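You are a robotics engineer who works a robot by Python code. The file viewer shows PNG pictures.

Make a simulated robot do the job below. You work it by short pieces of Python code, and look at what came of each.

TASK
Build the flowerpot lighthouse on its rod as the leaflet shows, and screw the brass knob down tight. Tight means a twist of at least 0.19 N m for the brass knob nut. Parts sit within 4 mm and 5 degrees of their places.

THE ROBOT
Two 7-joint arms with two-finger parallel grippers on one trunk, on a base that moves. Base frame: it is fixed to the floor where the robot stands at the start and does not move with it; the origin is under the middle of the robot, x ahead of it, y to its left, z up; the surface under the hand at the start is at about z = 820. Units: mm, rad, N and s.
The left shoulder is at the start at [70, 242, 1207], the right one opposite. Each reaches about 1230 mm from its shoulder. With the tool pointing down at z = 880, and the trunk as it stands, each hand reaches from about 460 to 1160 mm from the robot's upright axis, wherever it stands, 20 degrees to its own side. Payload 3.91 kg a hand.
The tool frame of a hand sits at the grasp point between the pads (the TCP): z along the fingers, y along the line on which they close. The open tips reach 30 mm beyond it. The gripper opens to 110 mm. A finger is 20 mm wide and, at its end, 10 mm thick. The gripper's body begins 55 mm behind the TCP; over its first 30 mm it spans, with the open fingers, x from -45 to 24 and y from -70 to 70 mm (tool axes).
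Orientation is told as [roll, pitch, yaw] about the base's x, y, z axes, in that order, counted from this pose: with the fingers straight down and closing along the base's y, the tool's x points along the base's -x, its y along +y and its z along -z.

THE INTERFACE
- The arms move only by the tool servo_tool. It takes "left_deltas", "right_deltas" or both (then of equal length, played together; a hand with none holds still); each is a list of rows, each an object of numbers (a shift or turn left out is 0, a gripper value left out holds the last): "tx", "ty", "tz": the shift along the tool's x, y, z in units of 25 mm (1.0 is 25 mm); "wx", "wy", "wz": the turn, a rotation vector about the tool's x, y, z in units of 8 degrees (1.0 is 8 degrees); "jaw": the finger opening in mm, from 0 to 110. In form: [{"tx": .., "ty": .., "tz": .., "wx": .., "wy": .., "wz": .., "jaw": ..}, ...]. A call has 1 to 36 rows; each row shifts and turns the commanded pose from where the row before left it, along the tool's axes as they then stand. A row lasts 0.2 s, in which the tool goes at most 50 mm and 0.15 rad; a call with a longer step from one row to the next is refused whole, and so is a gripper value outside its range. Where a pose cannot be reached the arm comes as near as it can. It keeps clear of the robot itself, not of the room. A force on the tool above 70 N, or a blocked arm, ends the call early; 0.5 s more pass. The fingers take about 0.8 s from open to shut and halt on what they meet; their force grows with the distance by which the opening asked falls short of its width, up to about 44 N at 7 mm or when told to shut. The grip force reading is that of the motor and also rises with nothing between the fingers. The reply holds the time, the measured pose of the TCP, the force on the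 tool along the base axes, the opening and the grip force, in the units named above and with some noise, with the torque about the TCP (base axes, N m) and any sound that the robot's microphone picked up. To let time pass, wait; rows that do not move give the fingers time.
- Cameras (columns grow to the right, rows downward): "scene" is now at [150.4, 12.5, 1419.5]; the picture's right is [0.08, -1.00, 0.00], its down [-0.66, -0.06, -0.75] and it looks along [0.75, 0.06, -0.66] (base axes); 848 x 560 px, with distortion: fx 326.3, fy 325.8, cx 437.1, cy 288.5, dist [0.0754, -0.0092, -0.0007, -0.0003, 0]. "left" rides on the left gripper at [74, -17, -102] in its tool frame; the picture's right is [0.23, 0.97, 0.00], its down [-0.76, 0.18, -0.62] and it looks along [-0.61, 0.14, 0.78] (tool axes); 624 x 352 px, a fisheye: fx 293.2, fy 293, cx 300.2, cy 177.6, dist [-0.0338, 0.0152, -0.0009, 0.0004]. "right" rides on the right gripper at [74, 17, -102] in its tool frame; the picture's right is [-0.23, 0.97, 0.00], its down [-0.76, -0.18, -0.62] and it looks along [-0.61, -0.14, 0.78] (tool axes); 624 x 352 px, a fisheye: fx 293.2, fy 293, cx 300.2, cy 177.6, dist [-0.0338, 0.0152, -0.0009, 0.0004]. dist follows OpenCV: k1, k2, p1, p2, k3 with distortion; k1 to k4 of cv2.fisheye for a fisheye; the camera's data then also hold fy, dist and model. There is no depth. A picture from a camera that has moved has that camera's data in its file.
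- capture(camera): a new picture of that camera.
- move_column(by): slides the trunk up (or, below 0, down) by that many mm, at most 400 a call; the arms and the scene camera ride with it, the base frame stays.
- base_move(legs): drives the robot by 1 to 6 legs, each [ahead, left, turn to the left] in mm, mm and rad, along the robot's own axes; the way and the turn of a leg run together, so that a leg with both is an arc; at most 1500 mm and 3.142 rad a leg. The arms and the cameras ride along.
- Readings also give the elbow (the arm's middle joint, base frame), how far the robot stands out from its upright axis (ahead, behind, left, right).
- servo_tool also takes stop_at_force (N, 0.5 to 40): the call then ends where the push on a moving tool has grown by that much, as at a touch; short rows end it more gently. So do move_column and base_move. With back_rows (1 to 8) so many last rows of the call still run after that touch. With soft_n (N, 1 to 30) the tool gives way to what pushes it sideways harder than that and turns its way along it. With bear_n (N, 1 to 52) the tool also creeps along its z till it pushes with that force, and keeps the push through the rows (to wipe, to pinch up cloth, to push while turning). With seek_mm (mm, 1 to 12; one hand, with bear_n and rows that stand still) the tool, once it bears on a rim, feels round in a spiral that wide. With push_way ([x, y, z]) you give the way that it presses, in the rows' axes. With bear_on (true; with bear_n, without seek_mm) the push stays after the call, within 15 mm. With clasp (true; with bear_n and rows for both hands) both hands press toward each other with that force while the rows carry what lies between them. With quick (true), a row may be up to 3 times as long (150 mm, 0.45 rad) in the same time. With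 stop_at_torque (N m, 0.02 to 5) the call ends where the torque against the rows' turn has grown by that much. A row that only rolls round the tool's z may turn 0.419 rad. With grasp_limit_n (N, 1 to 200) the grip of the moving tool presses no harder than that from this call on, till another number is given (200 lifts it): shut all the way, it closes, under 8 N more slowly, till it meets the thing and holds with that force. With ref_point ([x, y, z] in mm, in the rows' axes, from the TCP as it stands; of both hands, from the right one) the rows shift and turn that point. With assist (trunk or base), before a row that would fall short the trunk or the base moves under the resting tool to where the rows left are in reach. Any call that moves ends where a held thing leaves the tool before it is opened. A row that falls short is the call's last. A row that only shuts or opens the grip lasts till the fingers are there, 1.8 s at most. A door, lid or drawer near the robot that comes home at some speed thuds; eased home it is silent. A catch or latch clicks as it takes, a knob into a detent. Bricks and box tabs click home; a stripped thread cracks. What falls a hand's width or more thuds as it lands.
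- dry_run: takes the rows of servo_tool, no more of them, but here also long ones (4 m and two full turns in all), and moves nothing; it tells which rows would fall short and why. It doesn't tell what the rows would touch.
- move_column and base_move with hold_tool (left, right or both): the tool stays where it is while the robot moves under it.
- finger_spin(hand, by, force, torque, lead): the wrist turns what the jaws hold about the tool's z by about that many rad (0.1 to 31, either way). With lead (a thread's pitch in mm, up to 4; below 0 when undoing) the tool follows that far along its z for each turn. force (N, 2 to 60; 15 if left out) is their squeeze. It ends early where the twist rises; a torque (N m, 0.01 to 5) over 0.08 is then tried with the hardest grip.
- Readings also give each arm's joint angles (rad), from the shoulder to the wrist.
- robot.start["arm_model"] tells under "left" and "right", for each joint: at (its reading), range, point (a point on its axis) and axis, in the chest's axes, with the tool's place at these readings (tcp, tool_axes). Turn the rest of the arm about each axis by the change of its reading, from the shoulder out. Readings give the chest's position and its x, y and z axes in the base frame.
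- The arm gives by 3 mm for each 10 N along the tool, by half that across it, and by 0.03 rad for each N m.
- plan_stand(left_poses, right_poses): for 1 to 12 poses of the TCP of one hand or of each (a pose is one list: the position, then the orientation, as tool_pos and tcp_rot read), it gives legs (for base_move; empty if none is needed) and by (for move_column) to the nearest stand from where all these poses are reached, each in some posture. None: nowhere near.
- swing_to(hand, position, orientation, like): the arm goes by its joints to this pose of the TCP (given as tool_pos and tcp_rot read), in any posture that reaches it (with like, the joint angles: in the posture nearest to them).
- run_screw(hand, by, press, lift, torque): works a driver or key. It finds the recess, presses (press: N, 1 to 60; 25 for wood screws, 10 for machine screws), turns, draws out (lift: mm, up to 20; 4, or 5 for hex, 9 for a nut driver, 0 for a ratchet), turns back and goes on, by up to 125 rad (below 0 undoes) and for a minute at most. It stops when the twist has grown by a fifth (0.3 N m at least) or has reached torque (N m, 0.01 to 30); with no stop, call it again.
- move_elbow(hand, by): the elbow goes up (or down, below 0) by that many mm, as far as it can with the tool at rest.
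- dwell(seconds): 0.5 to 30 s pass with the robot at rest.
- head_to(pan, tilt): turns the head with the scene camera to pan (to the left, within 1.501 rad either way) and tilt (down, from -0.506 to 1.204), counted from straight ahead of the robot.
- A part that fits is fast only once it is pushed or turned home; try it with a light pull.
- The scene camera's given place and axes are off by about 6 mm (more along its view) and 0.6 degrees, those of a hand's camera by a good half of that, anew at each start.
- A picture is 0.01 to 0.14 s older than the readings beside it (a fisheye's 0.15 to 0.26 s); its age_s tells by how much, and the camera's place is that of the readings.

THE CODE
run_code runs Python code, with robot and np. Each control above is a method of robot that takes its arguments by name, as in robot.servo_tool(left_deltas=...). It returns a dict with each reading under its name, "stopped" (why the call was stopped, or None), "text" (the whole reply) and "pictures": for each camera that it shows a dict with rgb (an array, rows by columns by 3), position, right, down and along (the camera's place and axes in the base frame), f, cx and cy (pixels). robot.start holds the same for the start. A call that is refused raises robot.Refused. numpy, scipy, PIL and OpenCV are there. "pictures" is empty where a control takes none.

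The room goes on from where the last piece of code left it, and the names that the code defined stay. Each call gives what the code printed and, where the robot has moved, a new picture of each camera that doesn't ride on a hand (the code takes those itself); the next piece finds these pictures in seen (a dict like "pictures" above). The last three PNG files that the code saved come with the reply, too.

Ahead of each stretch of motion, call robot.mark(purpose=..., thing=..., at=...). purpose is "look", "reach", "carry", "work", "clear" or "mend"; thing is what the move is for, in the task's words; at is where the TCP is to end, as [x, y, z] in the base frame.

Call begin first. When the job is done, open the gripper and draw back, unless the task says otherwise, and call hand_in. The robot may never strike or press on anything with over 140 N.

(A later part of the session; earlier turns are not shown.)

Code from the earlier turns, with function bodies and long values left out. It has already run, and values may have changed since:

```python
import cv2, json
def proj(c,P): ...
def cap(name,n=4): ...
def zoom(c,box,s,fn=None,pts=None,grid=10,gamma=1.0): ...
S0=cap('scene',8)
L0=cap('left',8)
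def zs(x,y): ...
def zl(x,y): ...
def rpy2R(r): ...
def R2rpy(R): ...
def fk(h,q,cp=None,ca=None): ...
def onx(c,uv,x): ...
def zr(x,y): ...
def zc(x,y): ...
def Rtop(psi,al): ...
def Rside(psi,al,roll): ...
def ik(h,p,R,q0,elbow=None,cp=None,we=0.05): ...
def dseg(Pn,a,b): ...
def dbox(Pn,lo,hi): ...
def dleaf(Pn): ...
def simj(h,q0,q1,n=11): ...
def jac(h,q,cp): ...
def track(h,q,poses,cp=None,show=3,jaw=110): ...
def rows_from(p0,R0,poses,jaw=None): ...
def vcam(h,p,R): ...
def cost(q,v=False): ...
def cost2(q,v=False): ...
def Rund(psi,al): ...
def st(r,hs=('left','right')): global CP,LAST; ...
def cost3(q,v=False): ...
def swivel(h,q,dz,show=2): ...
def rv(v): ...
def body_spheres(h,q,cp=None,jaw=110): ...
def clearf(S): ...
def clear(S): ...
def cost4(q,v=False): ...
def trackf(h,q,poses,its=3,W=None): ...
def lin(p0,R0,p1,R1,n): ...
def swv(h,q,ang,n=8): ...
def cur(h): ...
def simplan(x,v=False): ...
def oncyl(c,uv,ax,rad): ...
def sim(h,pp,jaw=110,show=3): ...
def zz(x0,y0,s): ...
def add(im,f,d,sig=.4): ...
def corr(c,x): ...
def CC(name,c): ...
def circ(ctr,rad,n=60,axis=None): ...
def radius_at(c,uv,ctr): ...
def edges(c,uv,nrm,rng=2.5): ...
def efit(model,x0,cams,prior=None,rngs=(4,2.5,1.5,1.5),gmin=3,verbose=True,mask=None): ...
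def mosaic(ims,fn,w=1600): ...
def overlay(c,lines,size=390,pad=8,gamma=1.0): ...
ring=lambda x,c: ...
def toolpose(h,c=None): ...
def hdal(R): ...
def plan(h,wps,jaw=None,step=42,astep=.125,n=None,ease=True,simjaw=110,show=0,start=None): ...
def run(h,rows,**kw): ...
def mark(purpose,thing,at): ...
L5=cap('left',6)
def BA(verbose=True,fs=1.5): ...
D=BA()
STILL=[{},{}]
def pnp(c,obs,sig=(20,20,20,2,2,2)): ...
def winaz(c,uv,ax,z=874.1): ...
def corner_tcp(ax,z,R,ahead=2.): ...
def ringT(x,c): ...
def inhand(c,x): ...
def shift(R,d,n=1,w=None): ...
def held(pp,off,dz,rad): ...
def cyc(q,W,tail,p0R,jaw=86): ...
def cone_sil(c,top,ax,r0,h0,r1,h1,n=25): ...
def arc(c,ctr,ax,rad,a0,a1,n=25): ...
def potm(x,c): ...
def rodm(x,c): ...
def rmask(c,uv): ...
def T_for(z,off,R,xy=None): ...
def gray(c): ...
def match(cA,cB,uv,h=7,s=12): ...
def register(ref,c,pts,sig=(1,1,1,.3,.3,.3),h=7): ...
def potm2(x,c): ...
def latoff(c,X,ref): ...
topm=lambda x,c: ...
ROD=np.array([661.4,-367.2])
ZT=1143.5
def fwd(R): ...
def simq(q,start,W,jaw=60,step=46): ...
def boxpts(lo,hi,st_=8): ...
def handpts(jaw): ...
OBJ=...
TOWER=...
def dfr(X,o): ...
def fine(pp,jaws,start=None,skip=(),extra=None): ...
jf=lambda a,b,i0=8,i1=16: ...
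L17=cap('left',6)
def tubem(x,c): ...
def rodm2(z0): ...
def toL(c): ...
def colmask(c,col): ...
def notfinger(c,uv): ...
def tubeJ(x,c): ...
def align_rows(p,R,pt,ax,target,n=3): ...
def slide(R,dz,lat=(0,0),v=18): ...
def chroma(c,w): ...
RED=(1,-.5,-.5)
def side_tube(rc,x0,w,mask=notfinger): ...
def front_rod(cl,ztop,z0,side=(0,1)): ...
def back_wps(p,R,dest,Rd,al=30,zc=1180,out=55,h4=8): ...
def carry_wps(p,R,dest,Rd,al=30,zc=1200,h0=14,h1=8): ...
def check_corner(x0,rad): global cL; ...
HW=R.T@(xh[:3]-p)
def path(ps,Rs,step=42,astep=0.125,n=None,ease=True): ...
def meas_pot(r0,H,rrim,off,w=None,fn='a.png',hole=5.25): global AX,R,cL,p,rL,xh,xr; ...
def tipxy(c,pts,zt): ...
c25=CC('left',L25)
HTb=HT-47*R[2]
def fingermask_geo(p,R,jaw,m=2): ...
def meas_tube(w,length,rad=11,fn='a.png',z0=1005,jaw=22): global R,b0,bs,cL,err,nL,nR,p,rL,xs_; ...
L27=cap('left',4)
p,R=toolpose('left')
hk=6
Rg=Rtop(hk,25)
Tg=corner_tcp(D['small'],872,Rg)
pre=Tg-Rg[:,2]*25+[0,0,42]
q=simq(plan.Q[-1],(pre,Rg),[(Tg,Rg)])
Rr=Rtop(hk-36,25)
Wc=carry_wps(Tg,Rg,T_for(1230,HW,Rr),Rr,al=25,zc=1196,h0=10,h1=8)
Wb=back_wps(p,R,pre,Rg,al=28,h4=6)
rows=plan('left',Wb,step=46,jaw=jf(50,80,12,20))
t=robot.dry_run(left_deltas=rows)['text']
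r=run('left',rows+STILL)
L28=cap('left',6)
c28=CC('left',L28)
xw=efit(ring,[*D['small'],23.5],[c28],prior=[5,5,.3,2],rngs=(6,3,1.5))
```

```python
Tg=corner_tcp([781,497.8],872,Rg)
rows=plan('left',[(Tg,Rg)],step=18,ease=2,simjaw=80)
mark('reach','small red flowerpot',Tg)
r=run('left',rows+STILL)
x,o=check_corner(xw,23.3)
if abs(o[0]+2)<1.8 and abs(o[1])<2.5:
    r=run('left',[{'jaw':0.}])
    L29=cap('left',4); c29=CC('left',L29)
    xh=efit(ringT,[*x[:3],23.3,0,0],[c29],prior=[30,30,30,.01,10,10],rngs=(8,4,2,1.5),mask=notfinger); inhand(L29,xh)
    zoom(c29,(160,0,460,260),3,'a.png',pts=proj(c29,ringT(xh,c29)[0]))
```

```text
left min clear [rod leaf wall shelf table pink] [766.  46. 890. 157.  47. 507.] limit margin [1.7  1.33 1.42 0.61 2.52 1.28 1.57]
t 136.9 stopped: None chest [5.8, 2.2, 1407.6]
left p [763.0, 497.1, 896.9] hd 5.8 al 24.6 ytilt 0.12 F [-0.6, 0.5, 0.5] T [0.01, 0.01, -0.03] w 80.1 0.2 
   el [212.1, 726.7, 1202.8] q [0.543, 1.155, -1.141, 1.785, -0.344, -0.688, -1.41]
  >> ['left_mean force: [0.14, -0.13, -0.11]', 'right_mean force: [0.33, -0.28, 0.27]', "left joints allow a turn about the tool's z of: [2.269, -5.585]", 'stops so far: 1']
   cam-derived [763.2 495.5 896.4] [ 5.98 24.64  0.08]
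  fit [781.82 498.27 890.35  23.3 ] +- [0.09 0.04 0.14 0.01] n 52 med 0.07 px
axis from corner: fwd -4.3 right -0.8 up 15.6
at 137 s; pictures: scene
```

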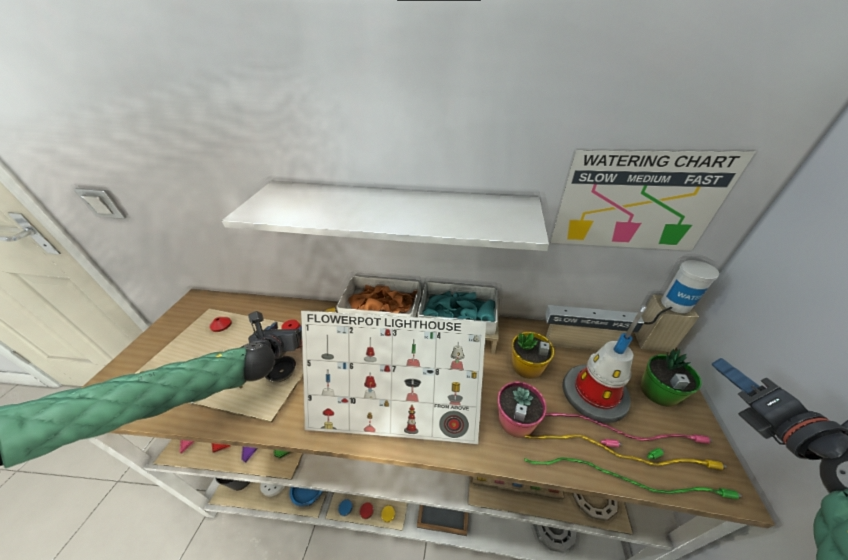

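```python
p,R=toolpose('left')
rows=shift(R,[-2,.5,-1.5],1); rows[0]['jaw']=70.
r=run('left',rows+[{'jaw':0.}])
L29=cap('left',4); c29=CC('left',L29)
xh=efit(ringT,[*x[:3],23.3,0,0],[c29],prior=[30,30,30,.01,10,10],rngs=(8,4,2,1.5),mask=notfinger); inhand(L29,xh)
zoom(c29,(160,0,460,260),3,'a.png',pts=proj(c29,ringT(xh,c29)[0]))
def yellow_blobs(c,box):
    hsv=cv2.cvtColor(c['rgb'],cv2.COLOR_RGB2HSV); m=((hsv[...,0]>15)&(hsv[...,0]<32)&(hsv[...,1]>170)&(hsv[...,2]>90)).astype(np.uint8)
    M=np.zeros_like(m); M[box[1]:box[3],box[0]:box[2]]=1; n,lab,s,cen=cv2.connectedComponentsWithStats(m*M); return [cen[i] for i in range(1,n) if s[i,4]>25]
for u in yellow_blobs(c29,(200,140,380,250)): print(u,winaz(c29,u,xh,xh[2]-30.5))
```

```text
t 138.0 stopped: None chest [5.8, 2.2, 1407.6]
left p [762.2, 497.3, 895.8] hd 6.0 al 24.9 ytilt 0.17 F [0.1, -0.1, 0.0] T [0.01, 0.01, 0.02] w 53.7 43.9 
   el [212.1, 726.7, 1202.8] q [0.541, 1.155, -1.141, 1.785, -0.342, -0.686, -1.408]
  >> ["left joints allow a turn about the tool's z of: [2.269, -5.585]", 'stops so far: 1']
   cam-derived [761.7 495.8 894. ] [ 5.97 24.94  0.19]
  fit [782.03 497.53 889.98  23.3   -0.2    0.42] +- [0.15 0.04 0.24 0.01 0.26 0.27] n 66 med 0.13 px
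   in tool: [ 4.97  0.4  20.2 ] axis [ 0.91   0.001 -0.415]
[237.494 183.914] (np.float64(120.4), np.float64(29.8))
[306.098 222.988] (np.float64(209.5), np.float64(30.1))
at 138 s; pictures: scene, a.png
```

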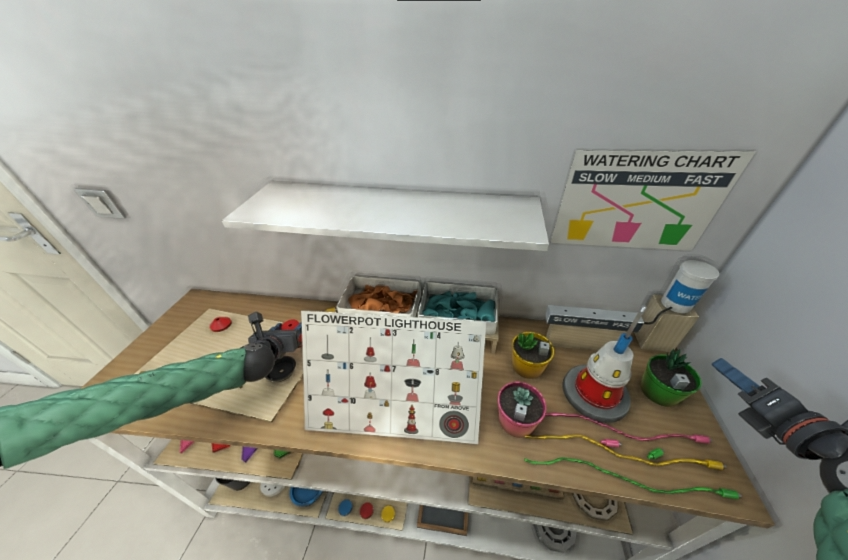

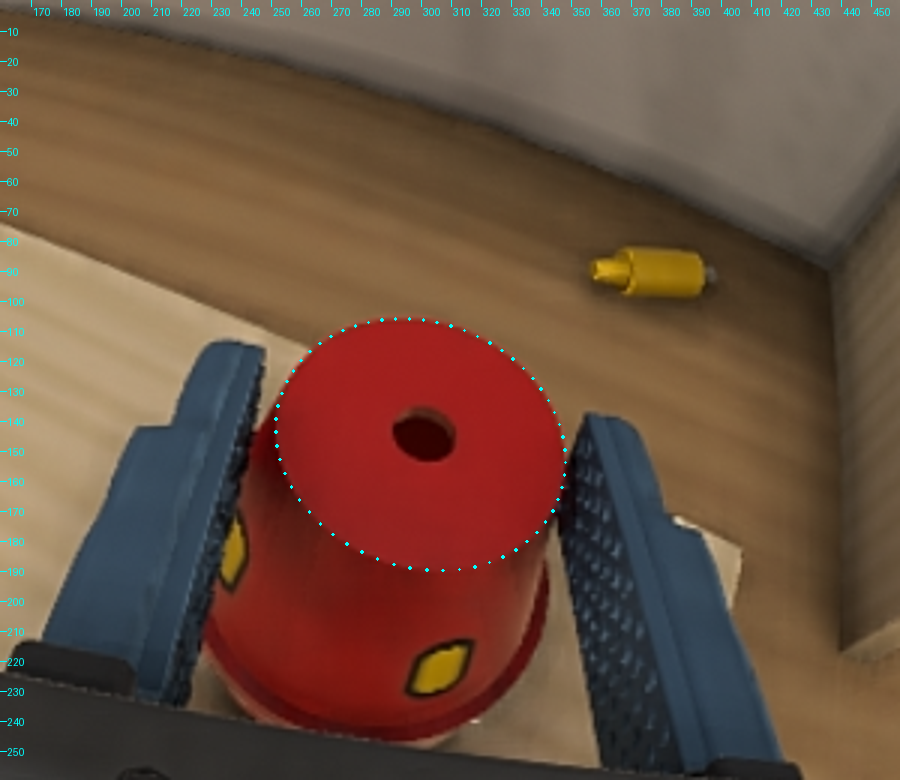

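```python
p,R=toolpose('left',L29); HS=R.T@(xh[:3]-p); Rr=Rtop(-30.4,25); OBJ['small']=None
W=carry_wps(p,R,T_for(1233,HS,Rr,ROD+[-2,18]),Rr,al=25,zc=1203,h0=10,h1=8); W[0]=(p+[-6,2,55],R); W[1]=((680,515,1085),W[1][1]); W[2]=((642,425,1192),W[2][1])
W+=[(T_for(1212,HS,Rr,ROD+[3,0]),Rr),(T_for(ZT+20,HS,Rr,ROD+[3,0]),Rr)]
rows=plan('left',W,step=47,astep=.135,ease=(6,8),simjaw=54); print(len(rows))
ex=np.concatenate([circ([0,0,-h],rr_,24)@R+HS for h,rr_ in ((0,24),(52,39),(66,40))])
fine(plan.pp,54,start=(p,R),extra=ex); print([np.round(a+b@HS).tolist() for a,b in plan.pp[-9:]],plan.Q[:,1].max())
t=robot.dry_run(left_deltas=rows[:36])['text']; print(t); assert 'every row' in t and len(rows)<=36
mark('carry','small red flowerpot',T_for(1050,HS,Rr))
r=run('left',rows+STILL)
if not r['stopped']: nR,oR=meas_pot(23.3,66,39,HS,w=RED)
```

```text
left min clear [rod leaf wall shelf table pink] [ 21.  39. 264.  51.  52. 195.] limit margin [1.7  0.4  1.17 0.06 2.51 0.54 0.85]
33
fine {'saucer': 28.7, 'rod': 21.5, 't_blue': 57.6, 'board': 2.7, 'leaf': 37.0, 'shelf': 52.2}
[[656.0, -242.0, 1247.0], [656.0, -283.0, 1245.0], [658.0, -319.0, 1240.0], [659.0, -349.0, 1233.0], [664.0, -367.0, 1215.0], [664.0, -367.0, 1195.0], [664.0, -367.0, 1179.0], [664.0, -367.0, 1169.0], [664.0, -367.0, 1164.0]] 1.5006180204001536
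every row is in reach
t 145.9 stopped: None chest [8.3, -4.0, 1409.3]
left p [648.0, -357.0, 1165.3] hd -29.9 al 25.2 ytilt -0.37 F [0.2, 0.2, -1.4] T [0.01, 0.05, 0.01] w 53.7 43.8 
   el [533.5, 213.8, 1133.1] q [1.023, 0.021, -1.41, 1.864, 0.026, -1.37, -1.988]
  >> ['left_mean force: [0.06, 0.17, -1.34]', 'right_mean force: [-0.08, 0.19, -0.06]', "left joints allow a turn about the tool's z of: [2.269, -1.396]", 'stops so far: 1']
   cam-derived [ 648.1 -358.  1164.8] [-30.1   25.25  -0.39]
reg n 9 pnp [-0.92 -0.21 -0.71  0.08 -0.06  0.01] rms 0.07
  fit [ 665.66 -368.6  1160.52   23.3     0.47    0.27] +- [0.11 0.09 0.23 0.01 0.25 0.27] n 61 med 0.12 px
   in tool: [ 4.9   0.39 20.38] axis [ 0.908 -0.002 -0.419]
  fit [ 666.35 -367.35 1158.9     0.24   63.86   37.87   22.46] +- [2.16 2.27 0.26 0.   0.75 0.43 0.28] n 94 med 0.10 px
hole-rod by pose [ 4.265 -1.4  ] side -4.079022832032967 | side seen -3.73 top above tip: by pose 17.0, seen 15.4
at 146 s; pictures: scene, a.png
```

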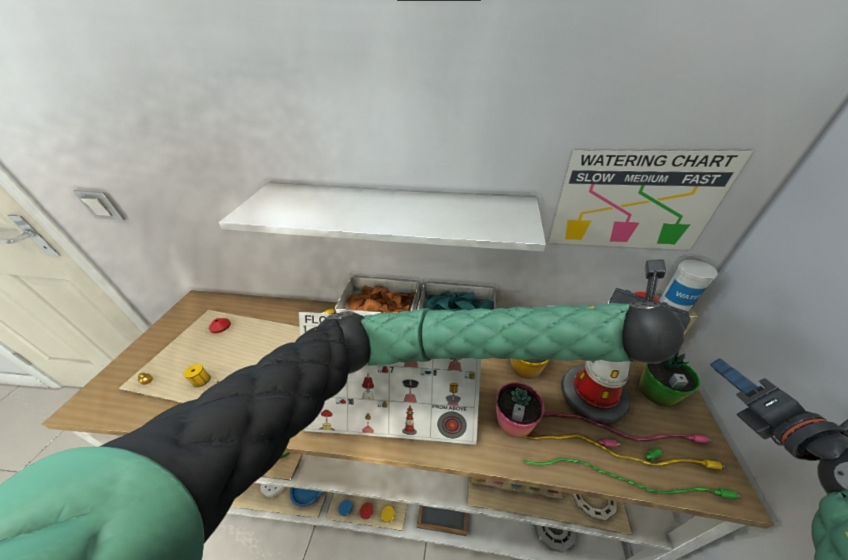

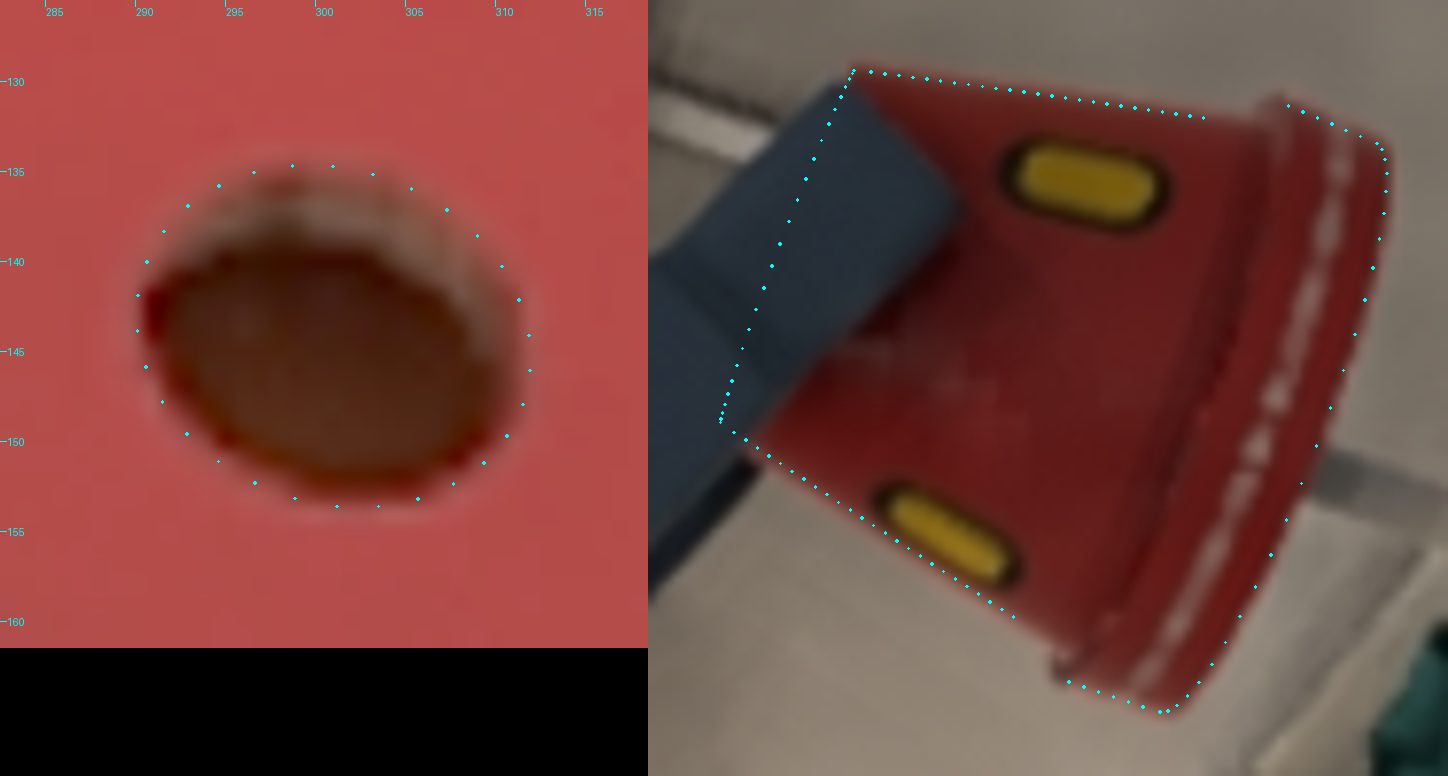

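```python
r=run('left',shift(R,[-4.1,1.2,-9.5],w=[3,3,2,1])+STILL,stop_at_force=2.5)
nR,oR=meas_pot(23.3,65,39,HS,w=RED)
```

```text
t 147.2 stopped: None chest [8.3, -4.1, 1409.3]
left p [645.5, -357.3, 1155.6] hd -29.9 al 25.3 ytilt -0.37 F [0.7, -0.9, -1.0] T [0.04, 0.04, -0.01] w 53.7 43.8 
   el [531.8, 220.3, 1127.7] q [1.014, 0.024, -1.422, 1.864, 0.012, -1.365, -1.979]
  >> ['left_mean force: [-0.47, -0.04, -0.93]', 'right_mean force: [-0.07, 0.01, 0.14]', "left joints allow a turn about the tool's z of: [2.269, -1.396]", 'stops so far: 1']
   cam-derived [ 643.2 -357.  1154.7] [-30.18  25.35  -0.5 ]
reg n 9 pnp [-0.95 -0.19 -0.74  0.08 -0.07  0.01] rms 0.06
  fit [ 660.73 -367.61 1150.41   23.3     0.66    0.22] +- [0.12 0.1  0.24 0.01 0.26 0.3 ] n 60 med 0.12 px
   in tool: [ 4.87  0.4  20.4 ] axis [ 0.908 -0.001 -0.42 ]
  fit [ 662.57 -367.44 1148.91    0.24   63.62   37.8    22.41] +- [2.18 2.34 0.17 0.   0.75 0.44 0.28] n 94 med 0.09 px
hole-rod by pose [-0.674 -0.41 ] side 0.21538483618051027 | side seen -1.02 top above tip: by pose 6.9, seen 5.4
at 147 s; pictures: scene, a.png
```

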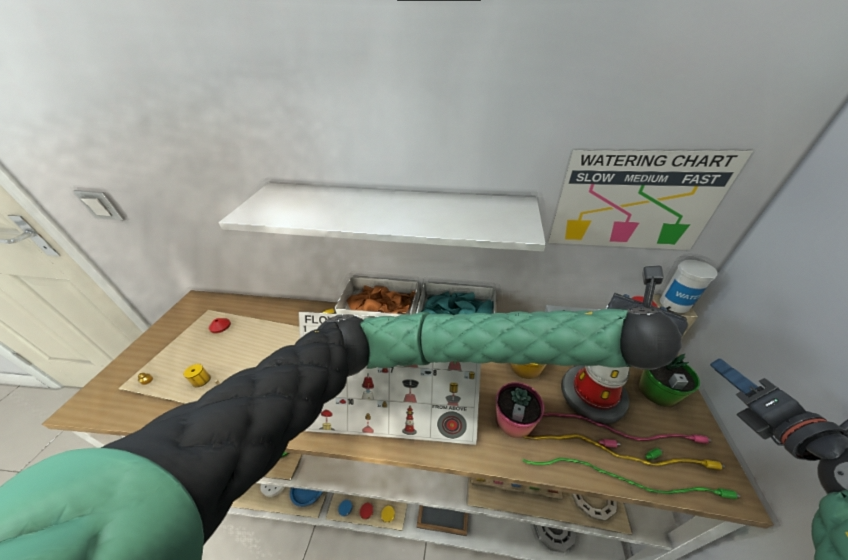

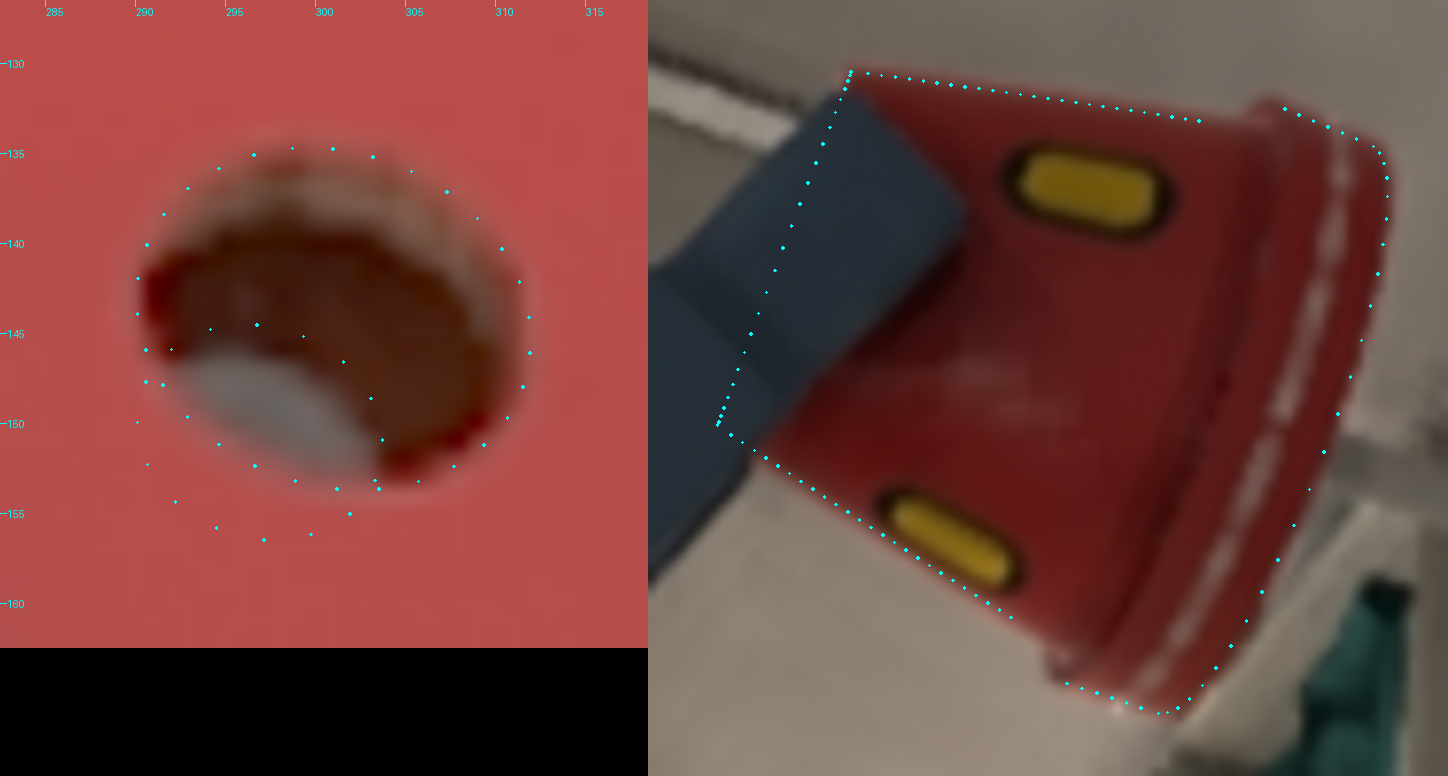

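```python
r=run('left',shift(R,[-.35,1.2,-.5],1)+shift(R,[0,0,-6],3)+shift(R,[0,0,-10],3),stop_at_force=3)
if not r['stopped']:
    p,R=toolpose('left'); top=p+R@HS; print(top)
    r=run('left',slide(R,top[2]-1059,(-.3,.2),v=22))
    if not r['stopped']: r=run('left',shift(R,[0,0,-18],9),stop_at_force=2.5)
p,R=toolpose('left'); print('top',p+R@HS)
L30=cap('left',4); R30=cap('right',4); mosaic([zoom(L30,(160,0,460,260),2.5),zoom(R30,(160,80,420,240),3.2)],'a.png')
```

```text
t 149.0 stopped: None chest [8.3, -4.1, 1409.3]
left p [645.4, -355.6, 1139.2] hd -29.9 al 25.3 ytilt -0.37 F [0.3, 0.2, -1.6] T [-0.01, 0.02, -0.01] w 53.7 43.4 
   el [526.4, 221.8, 1118.5] q [1.0, 0.031, -1.436, 1.855, -0.007, -1.347, -1.969]
  >> ["left joints allow a turn about the tool's z of: [2.269, -1.571]", 'stops so far: 1']
   cam-derived [ 643.9 -356.  1138.6] [-30.16  25.42  -0.33]
[ 661.324 -366.537 1134.429]
t 150.8 stopped: None chest [8.1, -4.1, 1409.3]
left p [644.9, -353.0, 1063.9] hd -29.9 al 25.3 ytilt -0.37 F [-0.2, 0.2, -1.5] T [0.03, 0.02, -0.01] w 53.7 43.9 
   el [507.9, 234.1, 1093.7] q [0.937, 0.049, -1.499, 1.794, -0.096, -1.265, -1.915]
  >> ["left joints allow a turn about the tool's z of: [2.269, -1.571]", 'stops so far: 1']
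   cam-derived [ 643.4 -355.2 1063.1] [-30.22  25.3   -0.38]
t 152.3 stopped: stopped in row 5 (left hand): the force on the tool changed by as much as was asked; the commanded pose now lies on the row's line, as far along as the tool got chest [8.1, -4.0, 1409.3]
left p [643.8, -355.0, 1059.2] hd -30.0 al 25.2 ytilt -0.34 F [-0.4, 0.0, -0.7] T [-0.03, -0.01, 0.0] w 53.7 44.3 
   el [509.0, 232.8, 1086.3] q [0.932, 0.047, -1.504, 1.787, -0.103, -1.26, -1.909]
  >> ["left joints allow a turn about the tool's z of: [2.269, -1.571]", 'stops so far: 1']
   cam-derived [ 642.5 -358.  1057.5] [-30.18  25.31  -0.39]
top [ 659.957 -368.582 1053.375]
at 152 s; pictures: scene, a.png
```

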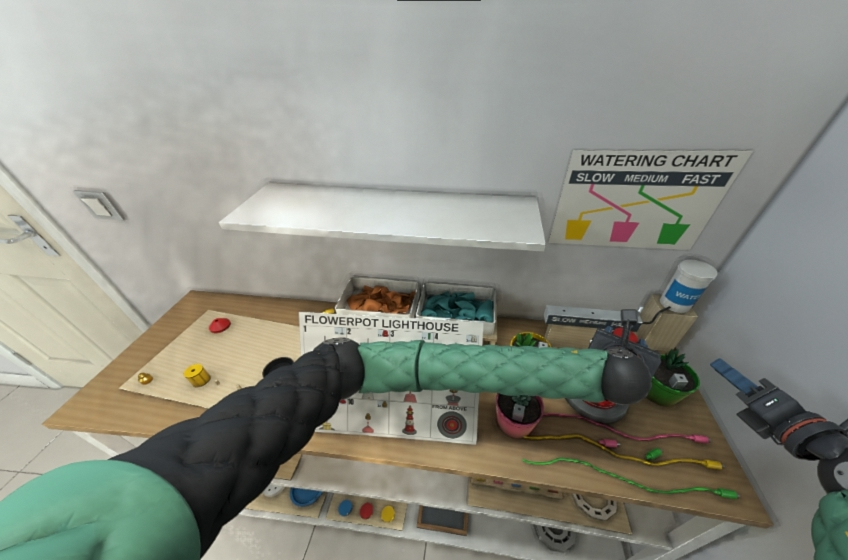

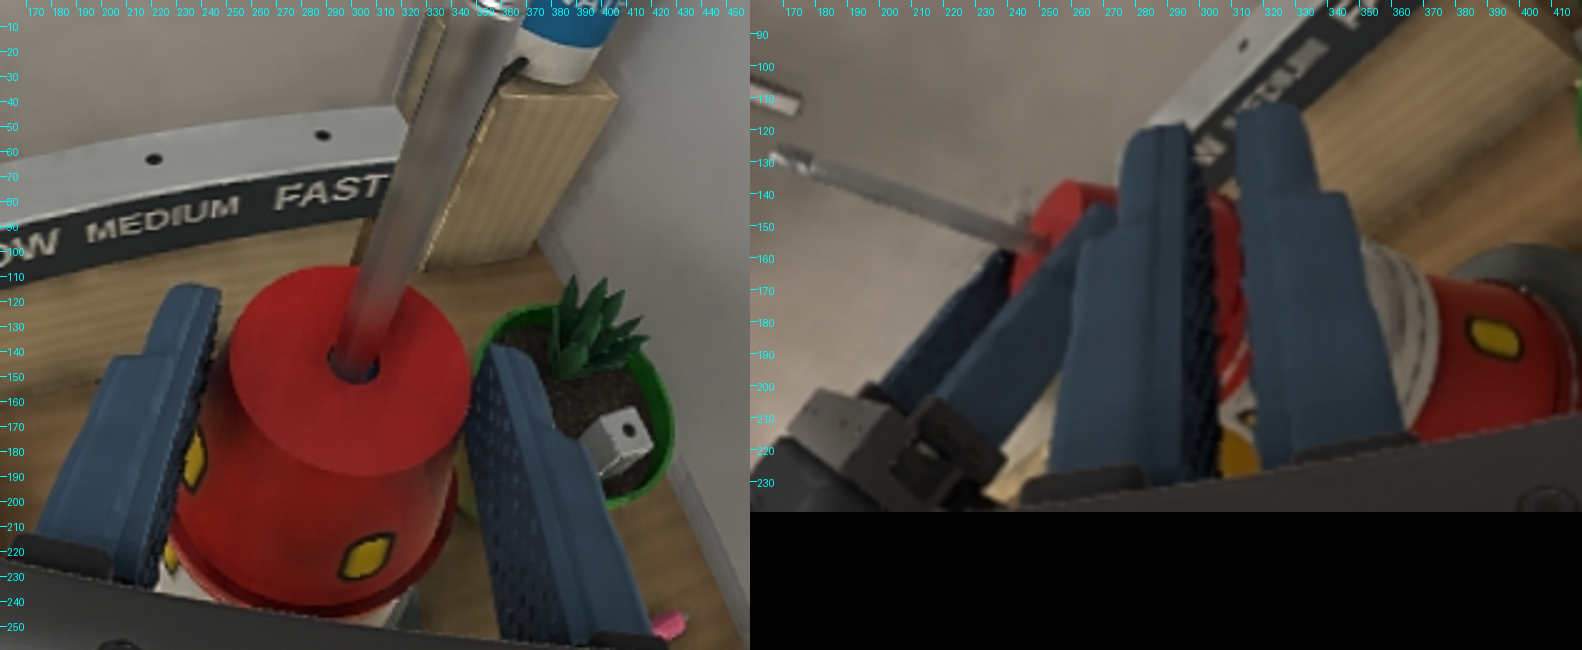

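```python
TOWER['t_small']=(*ROD,987,40,1053,24); TOWER.pop('t_blue',None); p,R=toolpose('left')
OBJ['saucer']=(*D['saucer'][:2],823,34,848.5,41)
hk=0; Rg=Rtop(hk,40); Gs=np.r_[D['saucer'][:2],848.]; Tg=Gs-17*Rg[:,2]; pre=Tg-Rg[:,2]*20+[0,0,42]
Wb=back_wps(p,R,pre,Rg,al=33,h4=3); Wb[4]=((630,440,1160),Rtop(3,37)); Wb.insert(5,((630,515,1020),Rtop(0,40)))
rows=plan('left',Wb,step=46,jaw=jf(76,100,12,20),show=6); fine(plan.pp,[r_['jaw'] for r_ in rows],start=(p,R)); t=robot.dry_run(left_deltas=rows)['text']; print(t,len(rows))
fine(lin(pre,Rg,Tg,Rg,3),100,start=(pre,Rg))
q=simq(plan.Q[-1],(pre,Rg),[(Tg,Rg)]); Rr=Rtop(-33,40)
Wc=carry_wps(Tg,Rg,np.r_[ROD,1190]-17*Rr[:,2],Rr,al=40,zc=1170,h0=8,h1=8); Wc[1]=((632,515,1060),Wc[1][1]); Wc[2]=((635,420,1165),Wc[2][1]); q=simq(q,(Tg,Rg),Wc,jaw=82); simq(q,Wc[-1],[(Wc[-1][0]-[0,0,115],Rr)],jaw=100)
```

```text
0 [ 632. -355. 1060.] [ 502.  222. 1086.] [ 0.93  0.05 -1.51  1.81 -0.11 -1.28 -1.91] [ 41.  42. 238. 178. 170. 123.]
6 [ 604. -160. 1155.] [ 507.  397. 1137.] [ 1.    0.37 -1.36  2.23  0.25 -1.44 -2.04] [144.  65. 432. 109. 221. 199.]
12 [ 634.  105. 1182.] [ 369.  637. 1209.] [ 0.95  0.9  -1.21  2.44  0.31 -1.28 -2.  ] [390.  71. 697.  76. 295. 265.]
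18 [ 631.  376. 1170.] [ 165.  764. 1345.] [ 0.84  1.42 -1.12  2.42  0.38 -1.05 -1.83] [661.  57. 893. 101. 318. 460.]
24 [631. 512. 979.] [ 128.  770. 1349.] [ 0.65  1.48 -1.28  2.11  0.11 -0.63 -1.69] [795.  67. 893. 160. 126. 535.]
27 [635. 493. 914.] [ 152.  759. 1303.] [ 0.59  1.38 -1.3   2.04 -0.03 -0.65 -1.6 ] [775.  40. 891. 204.  61. 509.]
left min clear [rod leaf wall shelf table pink] [ 41.  40. 238.  74.  61. 123.] limit margin [1.75 0.45 1.05 0.05 2.45 0.57 0.95]
fine {'saucer': 39.7, 'rod': 29.9, 't_white': 38.3, 't_small': 7.7, 'leaf': 42.5}
every row is in reach 28
fine {'saucer': 9.1, 'board': 8.5, 'leaf': 51.4}
4 rows; elbow [ 170.  747. 1266.] [ 0.56  1.31 -1.31  1.93 -0.09 -0.62 -1.56] [774.  39. 889. 209.   7. 509.] right 435 lim [1.71 1.19 1.26 0.49 2.77 1.36 1.4 ] q2max 1.37 q6min 0.62
28 rows; elbow [ 565.  195. 1198.] [ 1.15 -0.01 -1.36  1.83  0.42 -1.47 -2.06] [ 35.  39. 248.  56.  18. 245.] right 109 lim [1.73 0.4  1.2  0.1  2.24 0.49 0.77] q2max 1.54 q6min 0.62
6 rows; elbow [ 539.  209. 1143.] [ 1.05  0.02 -1.47  1.77  0.29 -1.34 -2.02] [ 40.  38. 240.  92. 227. 175.] right 63 lim [1.82 0.4  1.1  0.68 2.45 0.55 0.95] q2max 0.02 q6min 1.34
at 152 s; pictures: scene
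```

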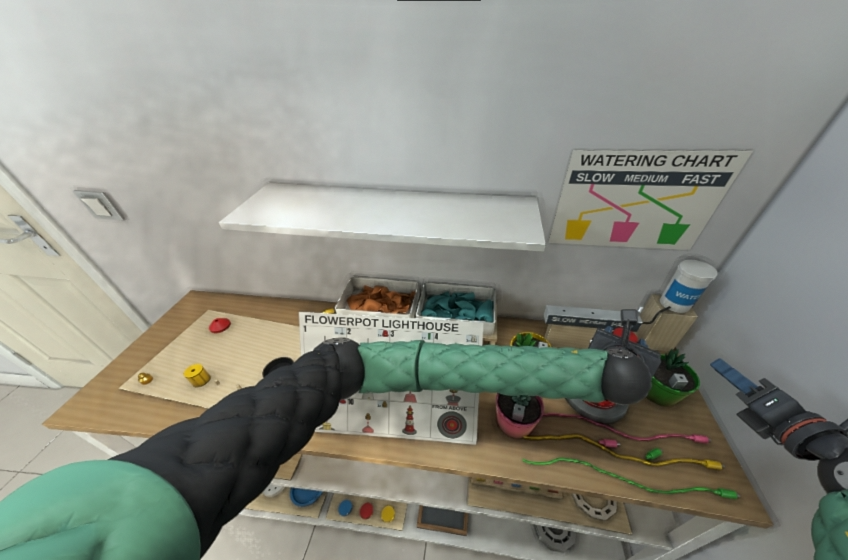

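```python
assert 'every row' in t
rows=plan('left',Wb,step=46,jaw=jf(80,102,12,20))
mark('clear','small red flowerpot',p-fwd(R)*55+[0,0,20])
r=run('left',[{'jaw':80.}])
L31=cap('left',4)
mark('reach','black saucer',Tg)
r=run('left',rows+STILL); print('commanded',pre)
L32=cap('left',6); c32=CC('left',L32)
def saucm(x,c): return [circ(x[:3],x[3],60),circ(x[:3]-[0,0,x[4]],x[5],24)]
xs=efit(saucm,[*D['saucer'][:2],848,40.5,18.6,5],[c32,CC('left',L17),CC('left',L0)],prior=[5,5,5,2,4,1],rngs=(5,3,1.5),mask=notfinger)
xs=efit(saucm,xs,[c32],prior=[5,5,5,.05,4,1],rngs=(5,3,1.5),mask=notfinger)
c31=CC('left',L31); efit(ringT,[*ROD,1052,23.3,0,0],[c31],prior=[30,30,30,.01,10,10],rngs=(8,4,2,1.5),mask=notfinger)
zoom(c32,(140,50,460,270),4.5,'a.png',pts=np.concatenate([proj(c32,l) for l in saucm(xs,c32)]),grid=20,gamma=.6)
S32=cap('scene',8); mosaic([zoom(S32,(550,290,680,430),6),zoom(S0,(220,295,280,345),12,gamma=.5)],'b.png')
```

```text
left min clear [rod leaf wall shelf table pink] [ 41.  40. 238.  74.  61. 123.] limit margin [1.75 0.45 1.05 0.05 2.45 0.57 0.95]
t 152.9 stopped: None chest [8.0, -3.8, 1409.3]
left p [643.0, -353.9, 1059.3] hd -29.9 al 25.3 ytilt -0.37 F [0.0, 0.3, 0.2] T [0.0, -0.01, -0.02] w 80.3 0.1 
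   el [507.3, 230.8, 1091.1] q [0.934, 0.049, -1.503, 1.789, -0.099, -1.26, -1.911]
  >> ['left_mean force: [0.19, -0.01, -0.42]', 'right_mean force: [-0.15, 0.37, -0.19]', "left joints allow a turn about the tool's z of: [2.269, -1.571]", 'stops so far: 1']
   cam-derived [ 643.3 -355.  1058.1] [-30.21  25.38  -0.37]
t 159.7 stopped: None chest [5.4, 3.3, 1411.5]
left p [637.3, 497.0, 910.5] hd -0.5 al 40.2 ytilt 0.44 F [0.1, 0.0, -0.1] T [0.01, 0.02, 0.02] w 102.3 0.1 
   el [159.4, 763.3, 1301.0] q [0.585, 1.368, -1.285, 2.021, -0.017, -0.639, -1.611]
  >> ['left_mean force: [0.0, 0.1, -0.17]', 'right_mean force: [0.08, 0.0, -0.02]', "left joints allow a turn about the tool's z of: [1.571, -6.283]", 'stops so far: 1']
   cam-derived [637.9 495.9 908.9] [-0.13 40.08  0.38]
commanded [635.082 493.394 913.783]
  fit [665.97 490.46 841.91  41.04  14.27   4.74] +- [0.08 0.05 0.21 0.06 0.24 0.06] n 240 med 0.29 px
  fit [665.98 490.4  841.84  41.04  13.82   4.83] +- [0.08 0.05 0.27 0.05 0.33 0.06] n 90 med 0.12 px
  fit [ 660.65 -366.39 1053.49   23.3     0.07    0.16] +- [0.1  0.1  0.21 0.01 0.25 0.28] n 64 med 0.10 px
at 160 s; pictures: scene, a.png, b.png
```

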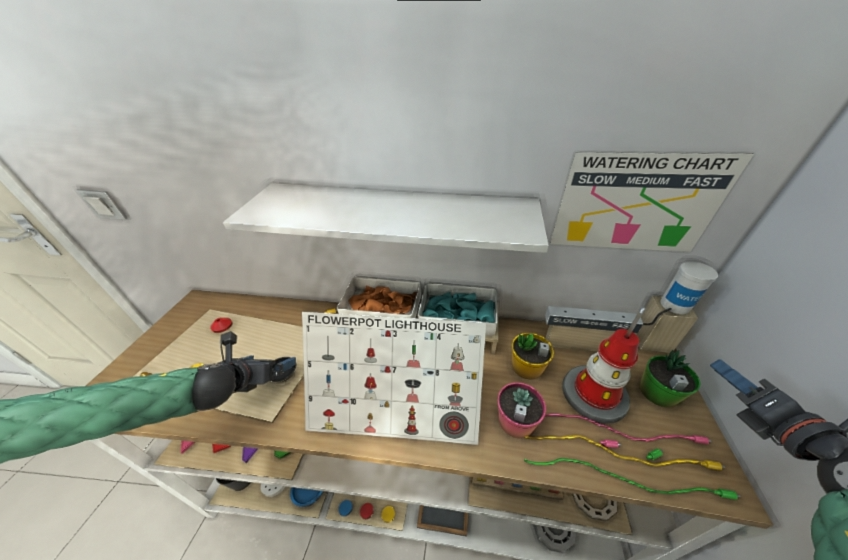

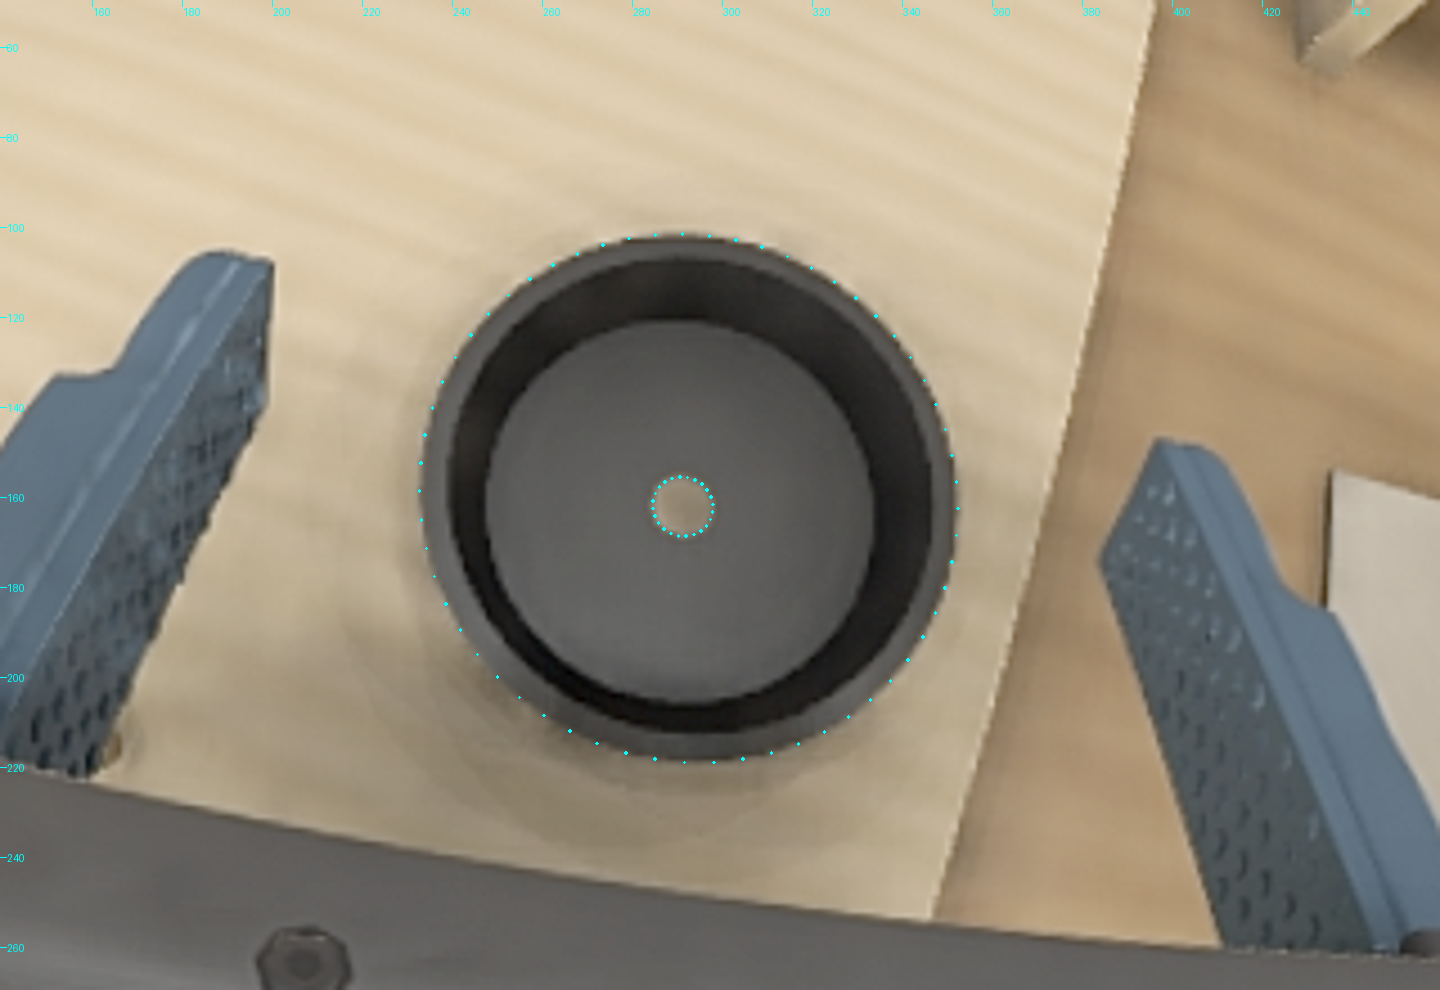

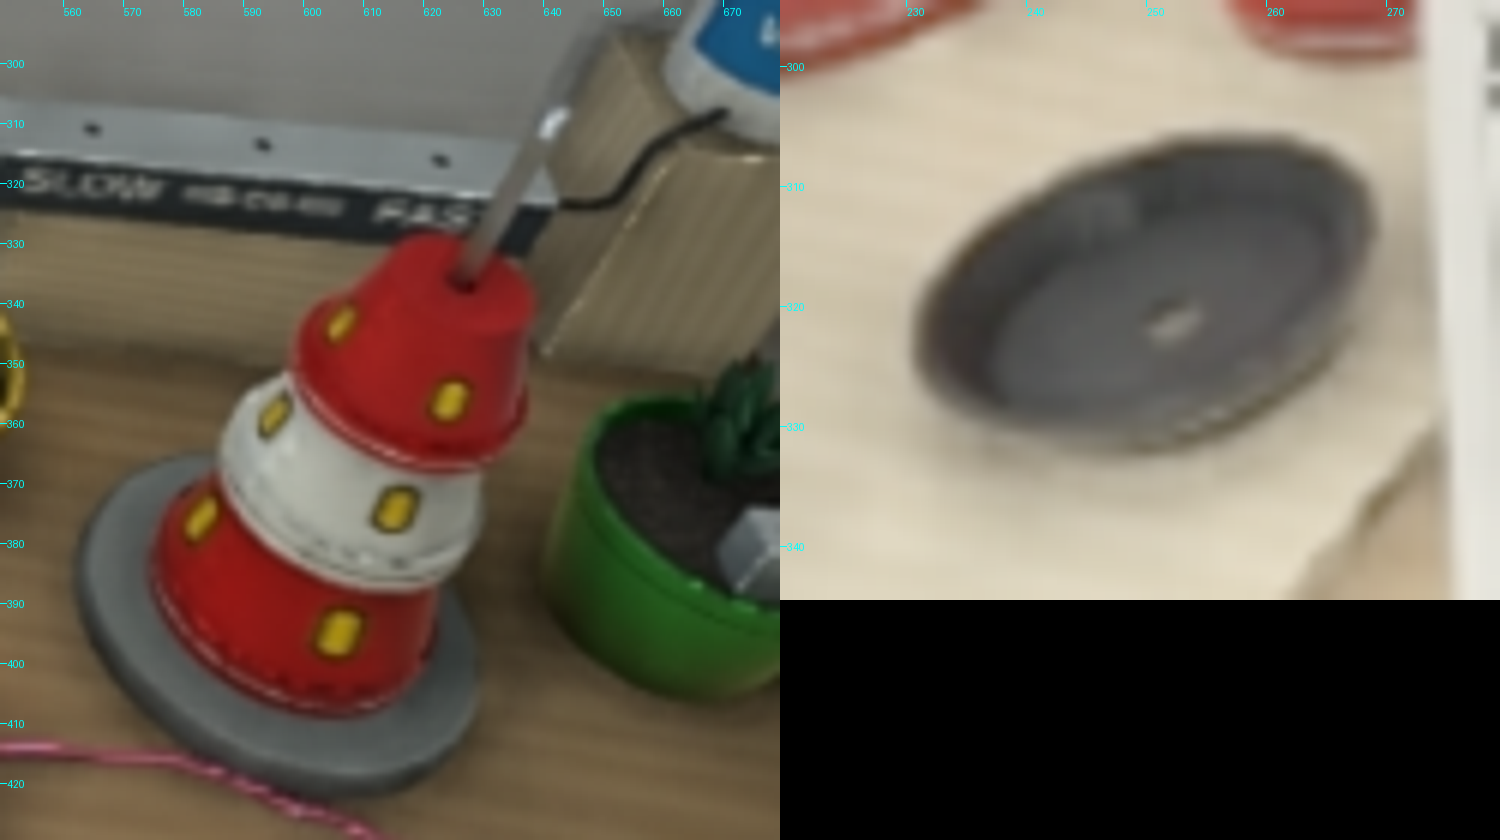

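```python
Gs=np.array([665.3,491.2,845.]); Tg=Gs-21*Rg[:,2]
rows=plan('left',[(Tg,Rg)],step=18,ease=2,simjaw=102); fine(plan.pp,102)
mark('reach','black saucer',Tg)
r=run('left',rows+STILL)
L33=cap('left',6); c33=CC('left',L33); p,R=toolpose('left',L33)
xs=efit(saucm,[*Gs[:2],843.5,40.7,14,5],[c33],prior=[5,5,5,.05,4,1],rngs=(8,5,3,1.5),mask=fingermask_geo(p,R,102))
o=R.T@(xs[:3]-p); print('rim centre in tool',o,'corner z',(p+R@[-10,0,30])[2])
zoom(c33,(140,20,460,270),4,'a.png',pts=np.concatenate([proj(c33,l) for l in saucm(xs,c33)]),grid=20,gamma=.6)
```

```text
left min clear [rod leaf wall shelf table pink] [773.  39. 896. 209.   5. 508.] limit margin [1.7  1.21 1.28 0.5  2.76 1.37 1.4 ]
fine {'saucer': 7.9, 'board': 8.1, 'leaf': 49.2}
t 161.2 stopped: None chest [5.5, 3.2, 1411.5]
left p [649.4, 490.0, 860.3] hd 0.5 al 39.7 ytilt -0.04 F [-0.3, 0.4, -0.1] T [0.0, 0.0, 0.07] w 102.3 0.0 
   el [172.6, 753.9, 1262.0] q [0.543, 1.288, -1.281, 1.932, -0.105, -0.637, -1.564]
  >> ['left_mean force: [-0.25, 0.35, -0.3]', 'right_mean force: [-0.01, 0.65, 0.19]', "left joints allow a turn about the tool's z of: [1.92, -6.283]", 'stops so far: 1']
   cam-derived [648.6 489.1 860.2] [ 0.34 39.79 -0.02]
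  fit [664.9  489.44 843.59  40.7   13.99   4.76] +- [0.07 0.04 0.19 0.05 0.26 0.05] n 90 med 0.14 px
rim centre in tool [-2.284 -0.199 23.177] corner z 833.292078881082
at 161 s; pictures: scene, a.png
```

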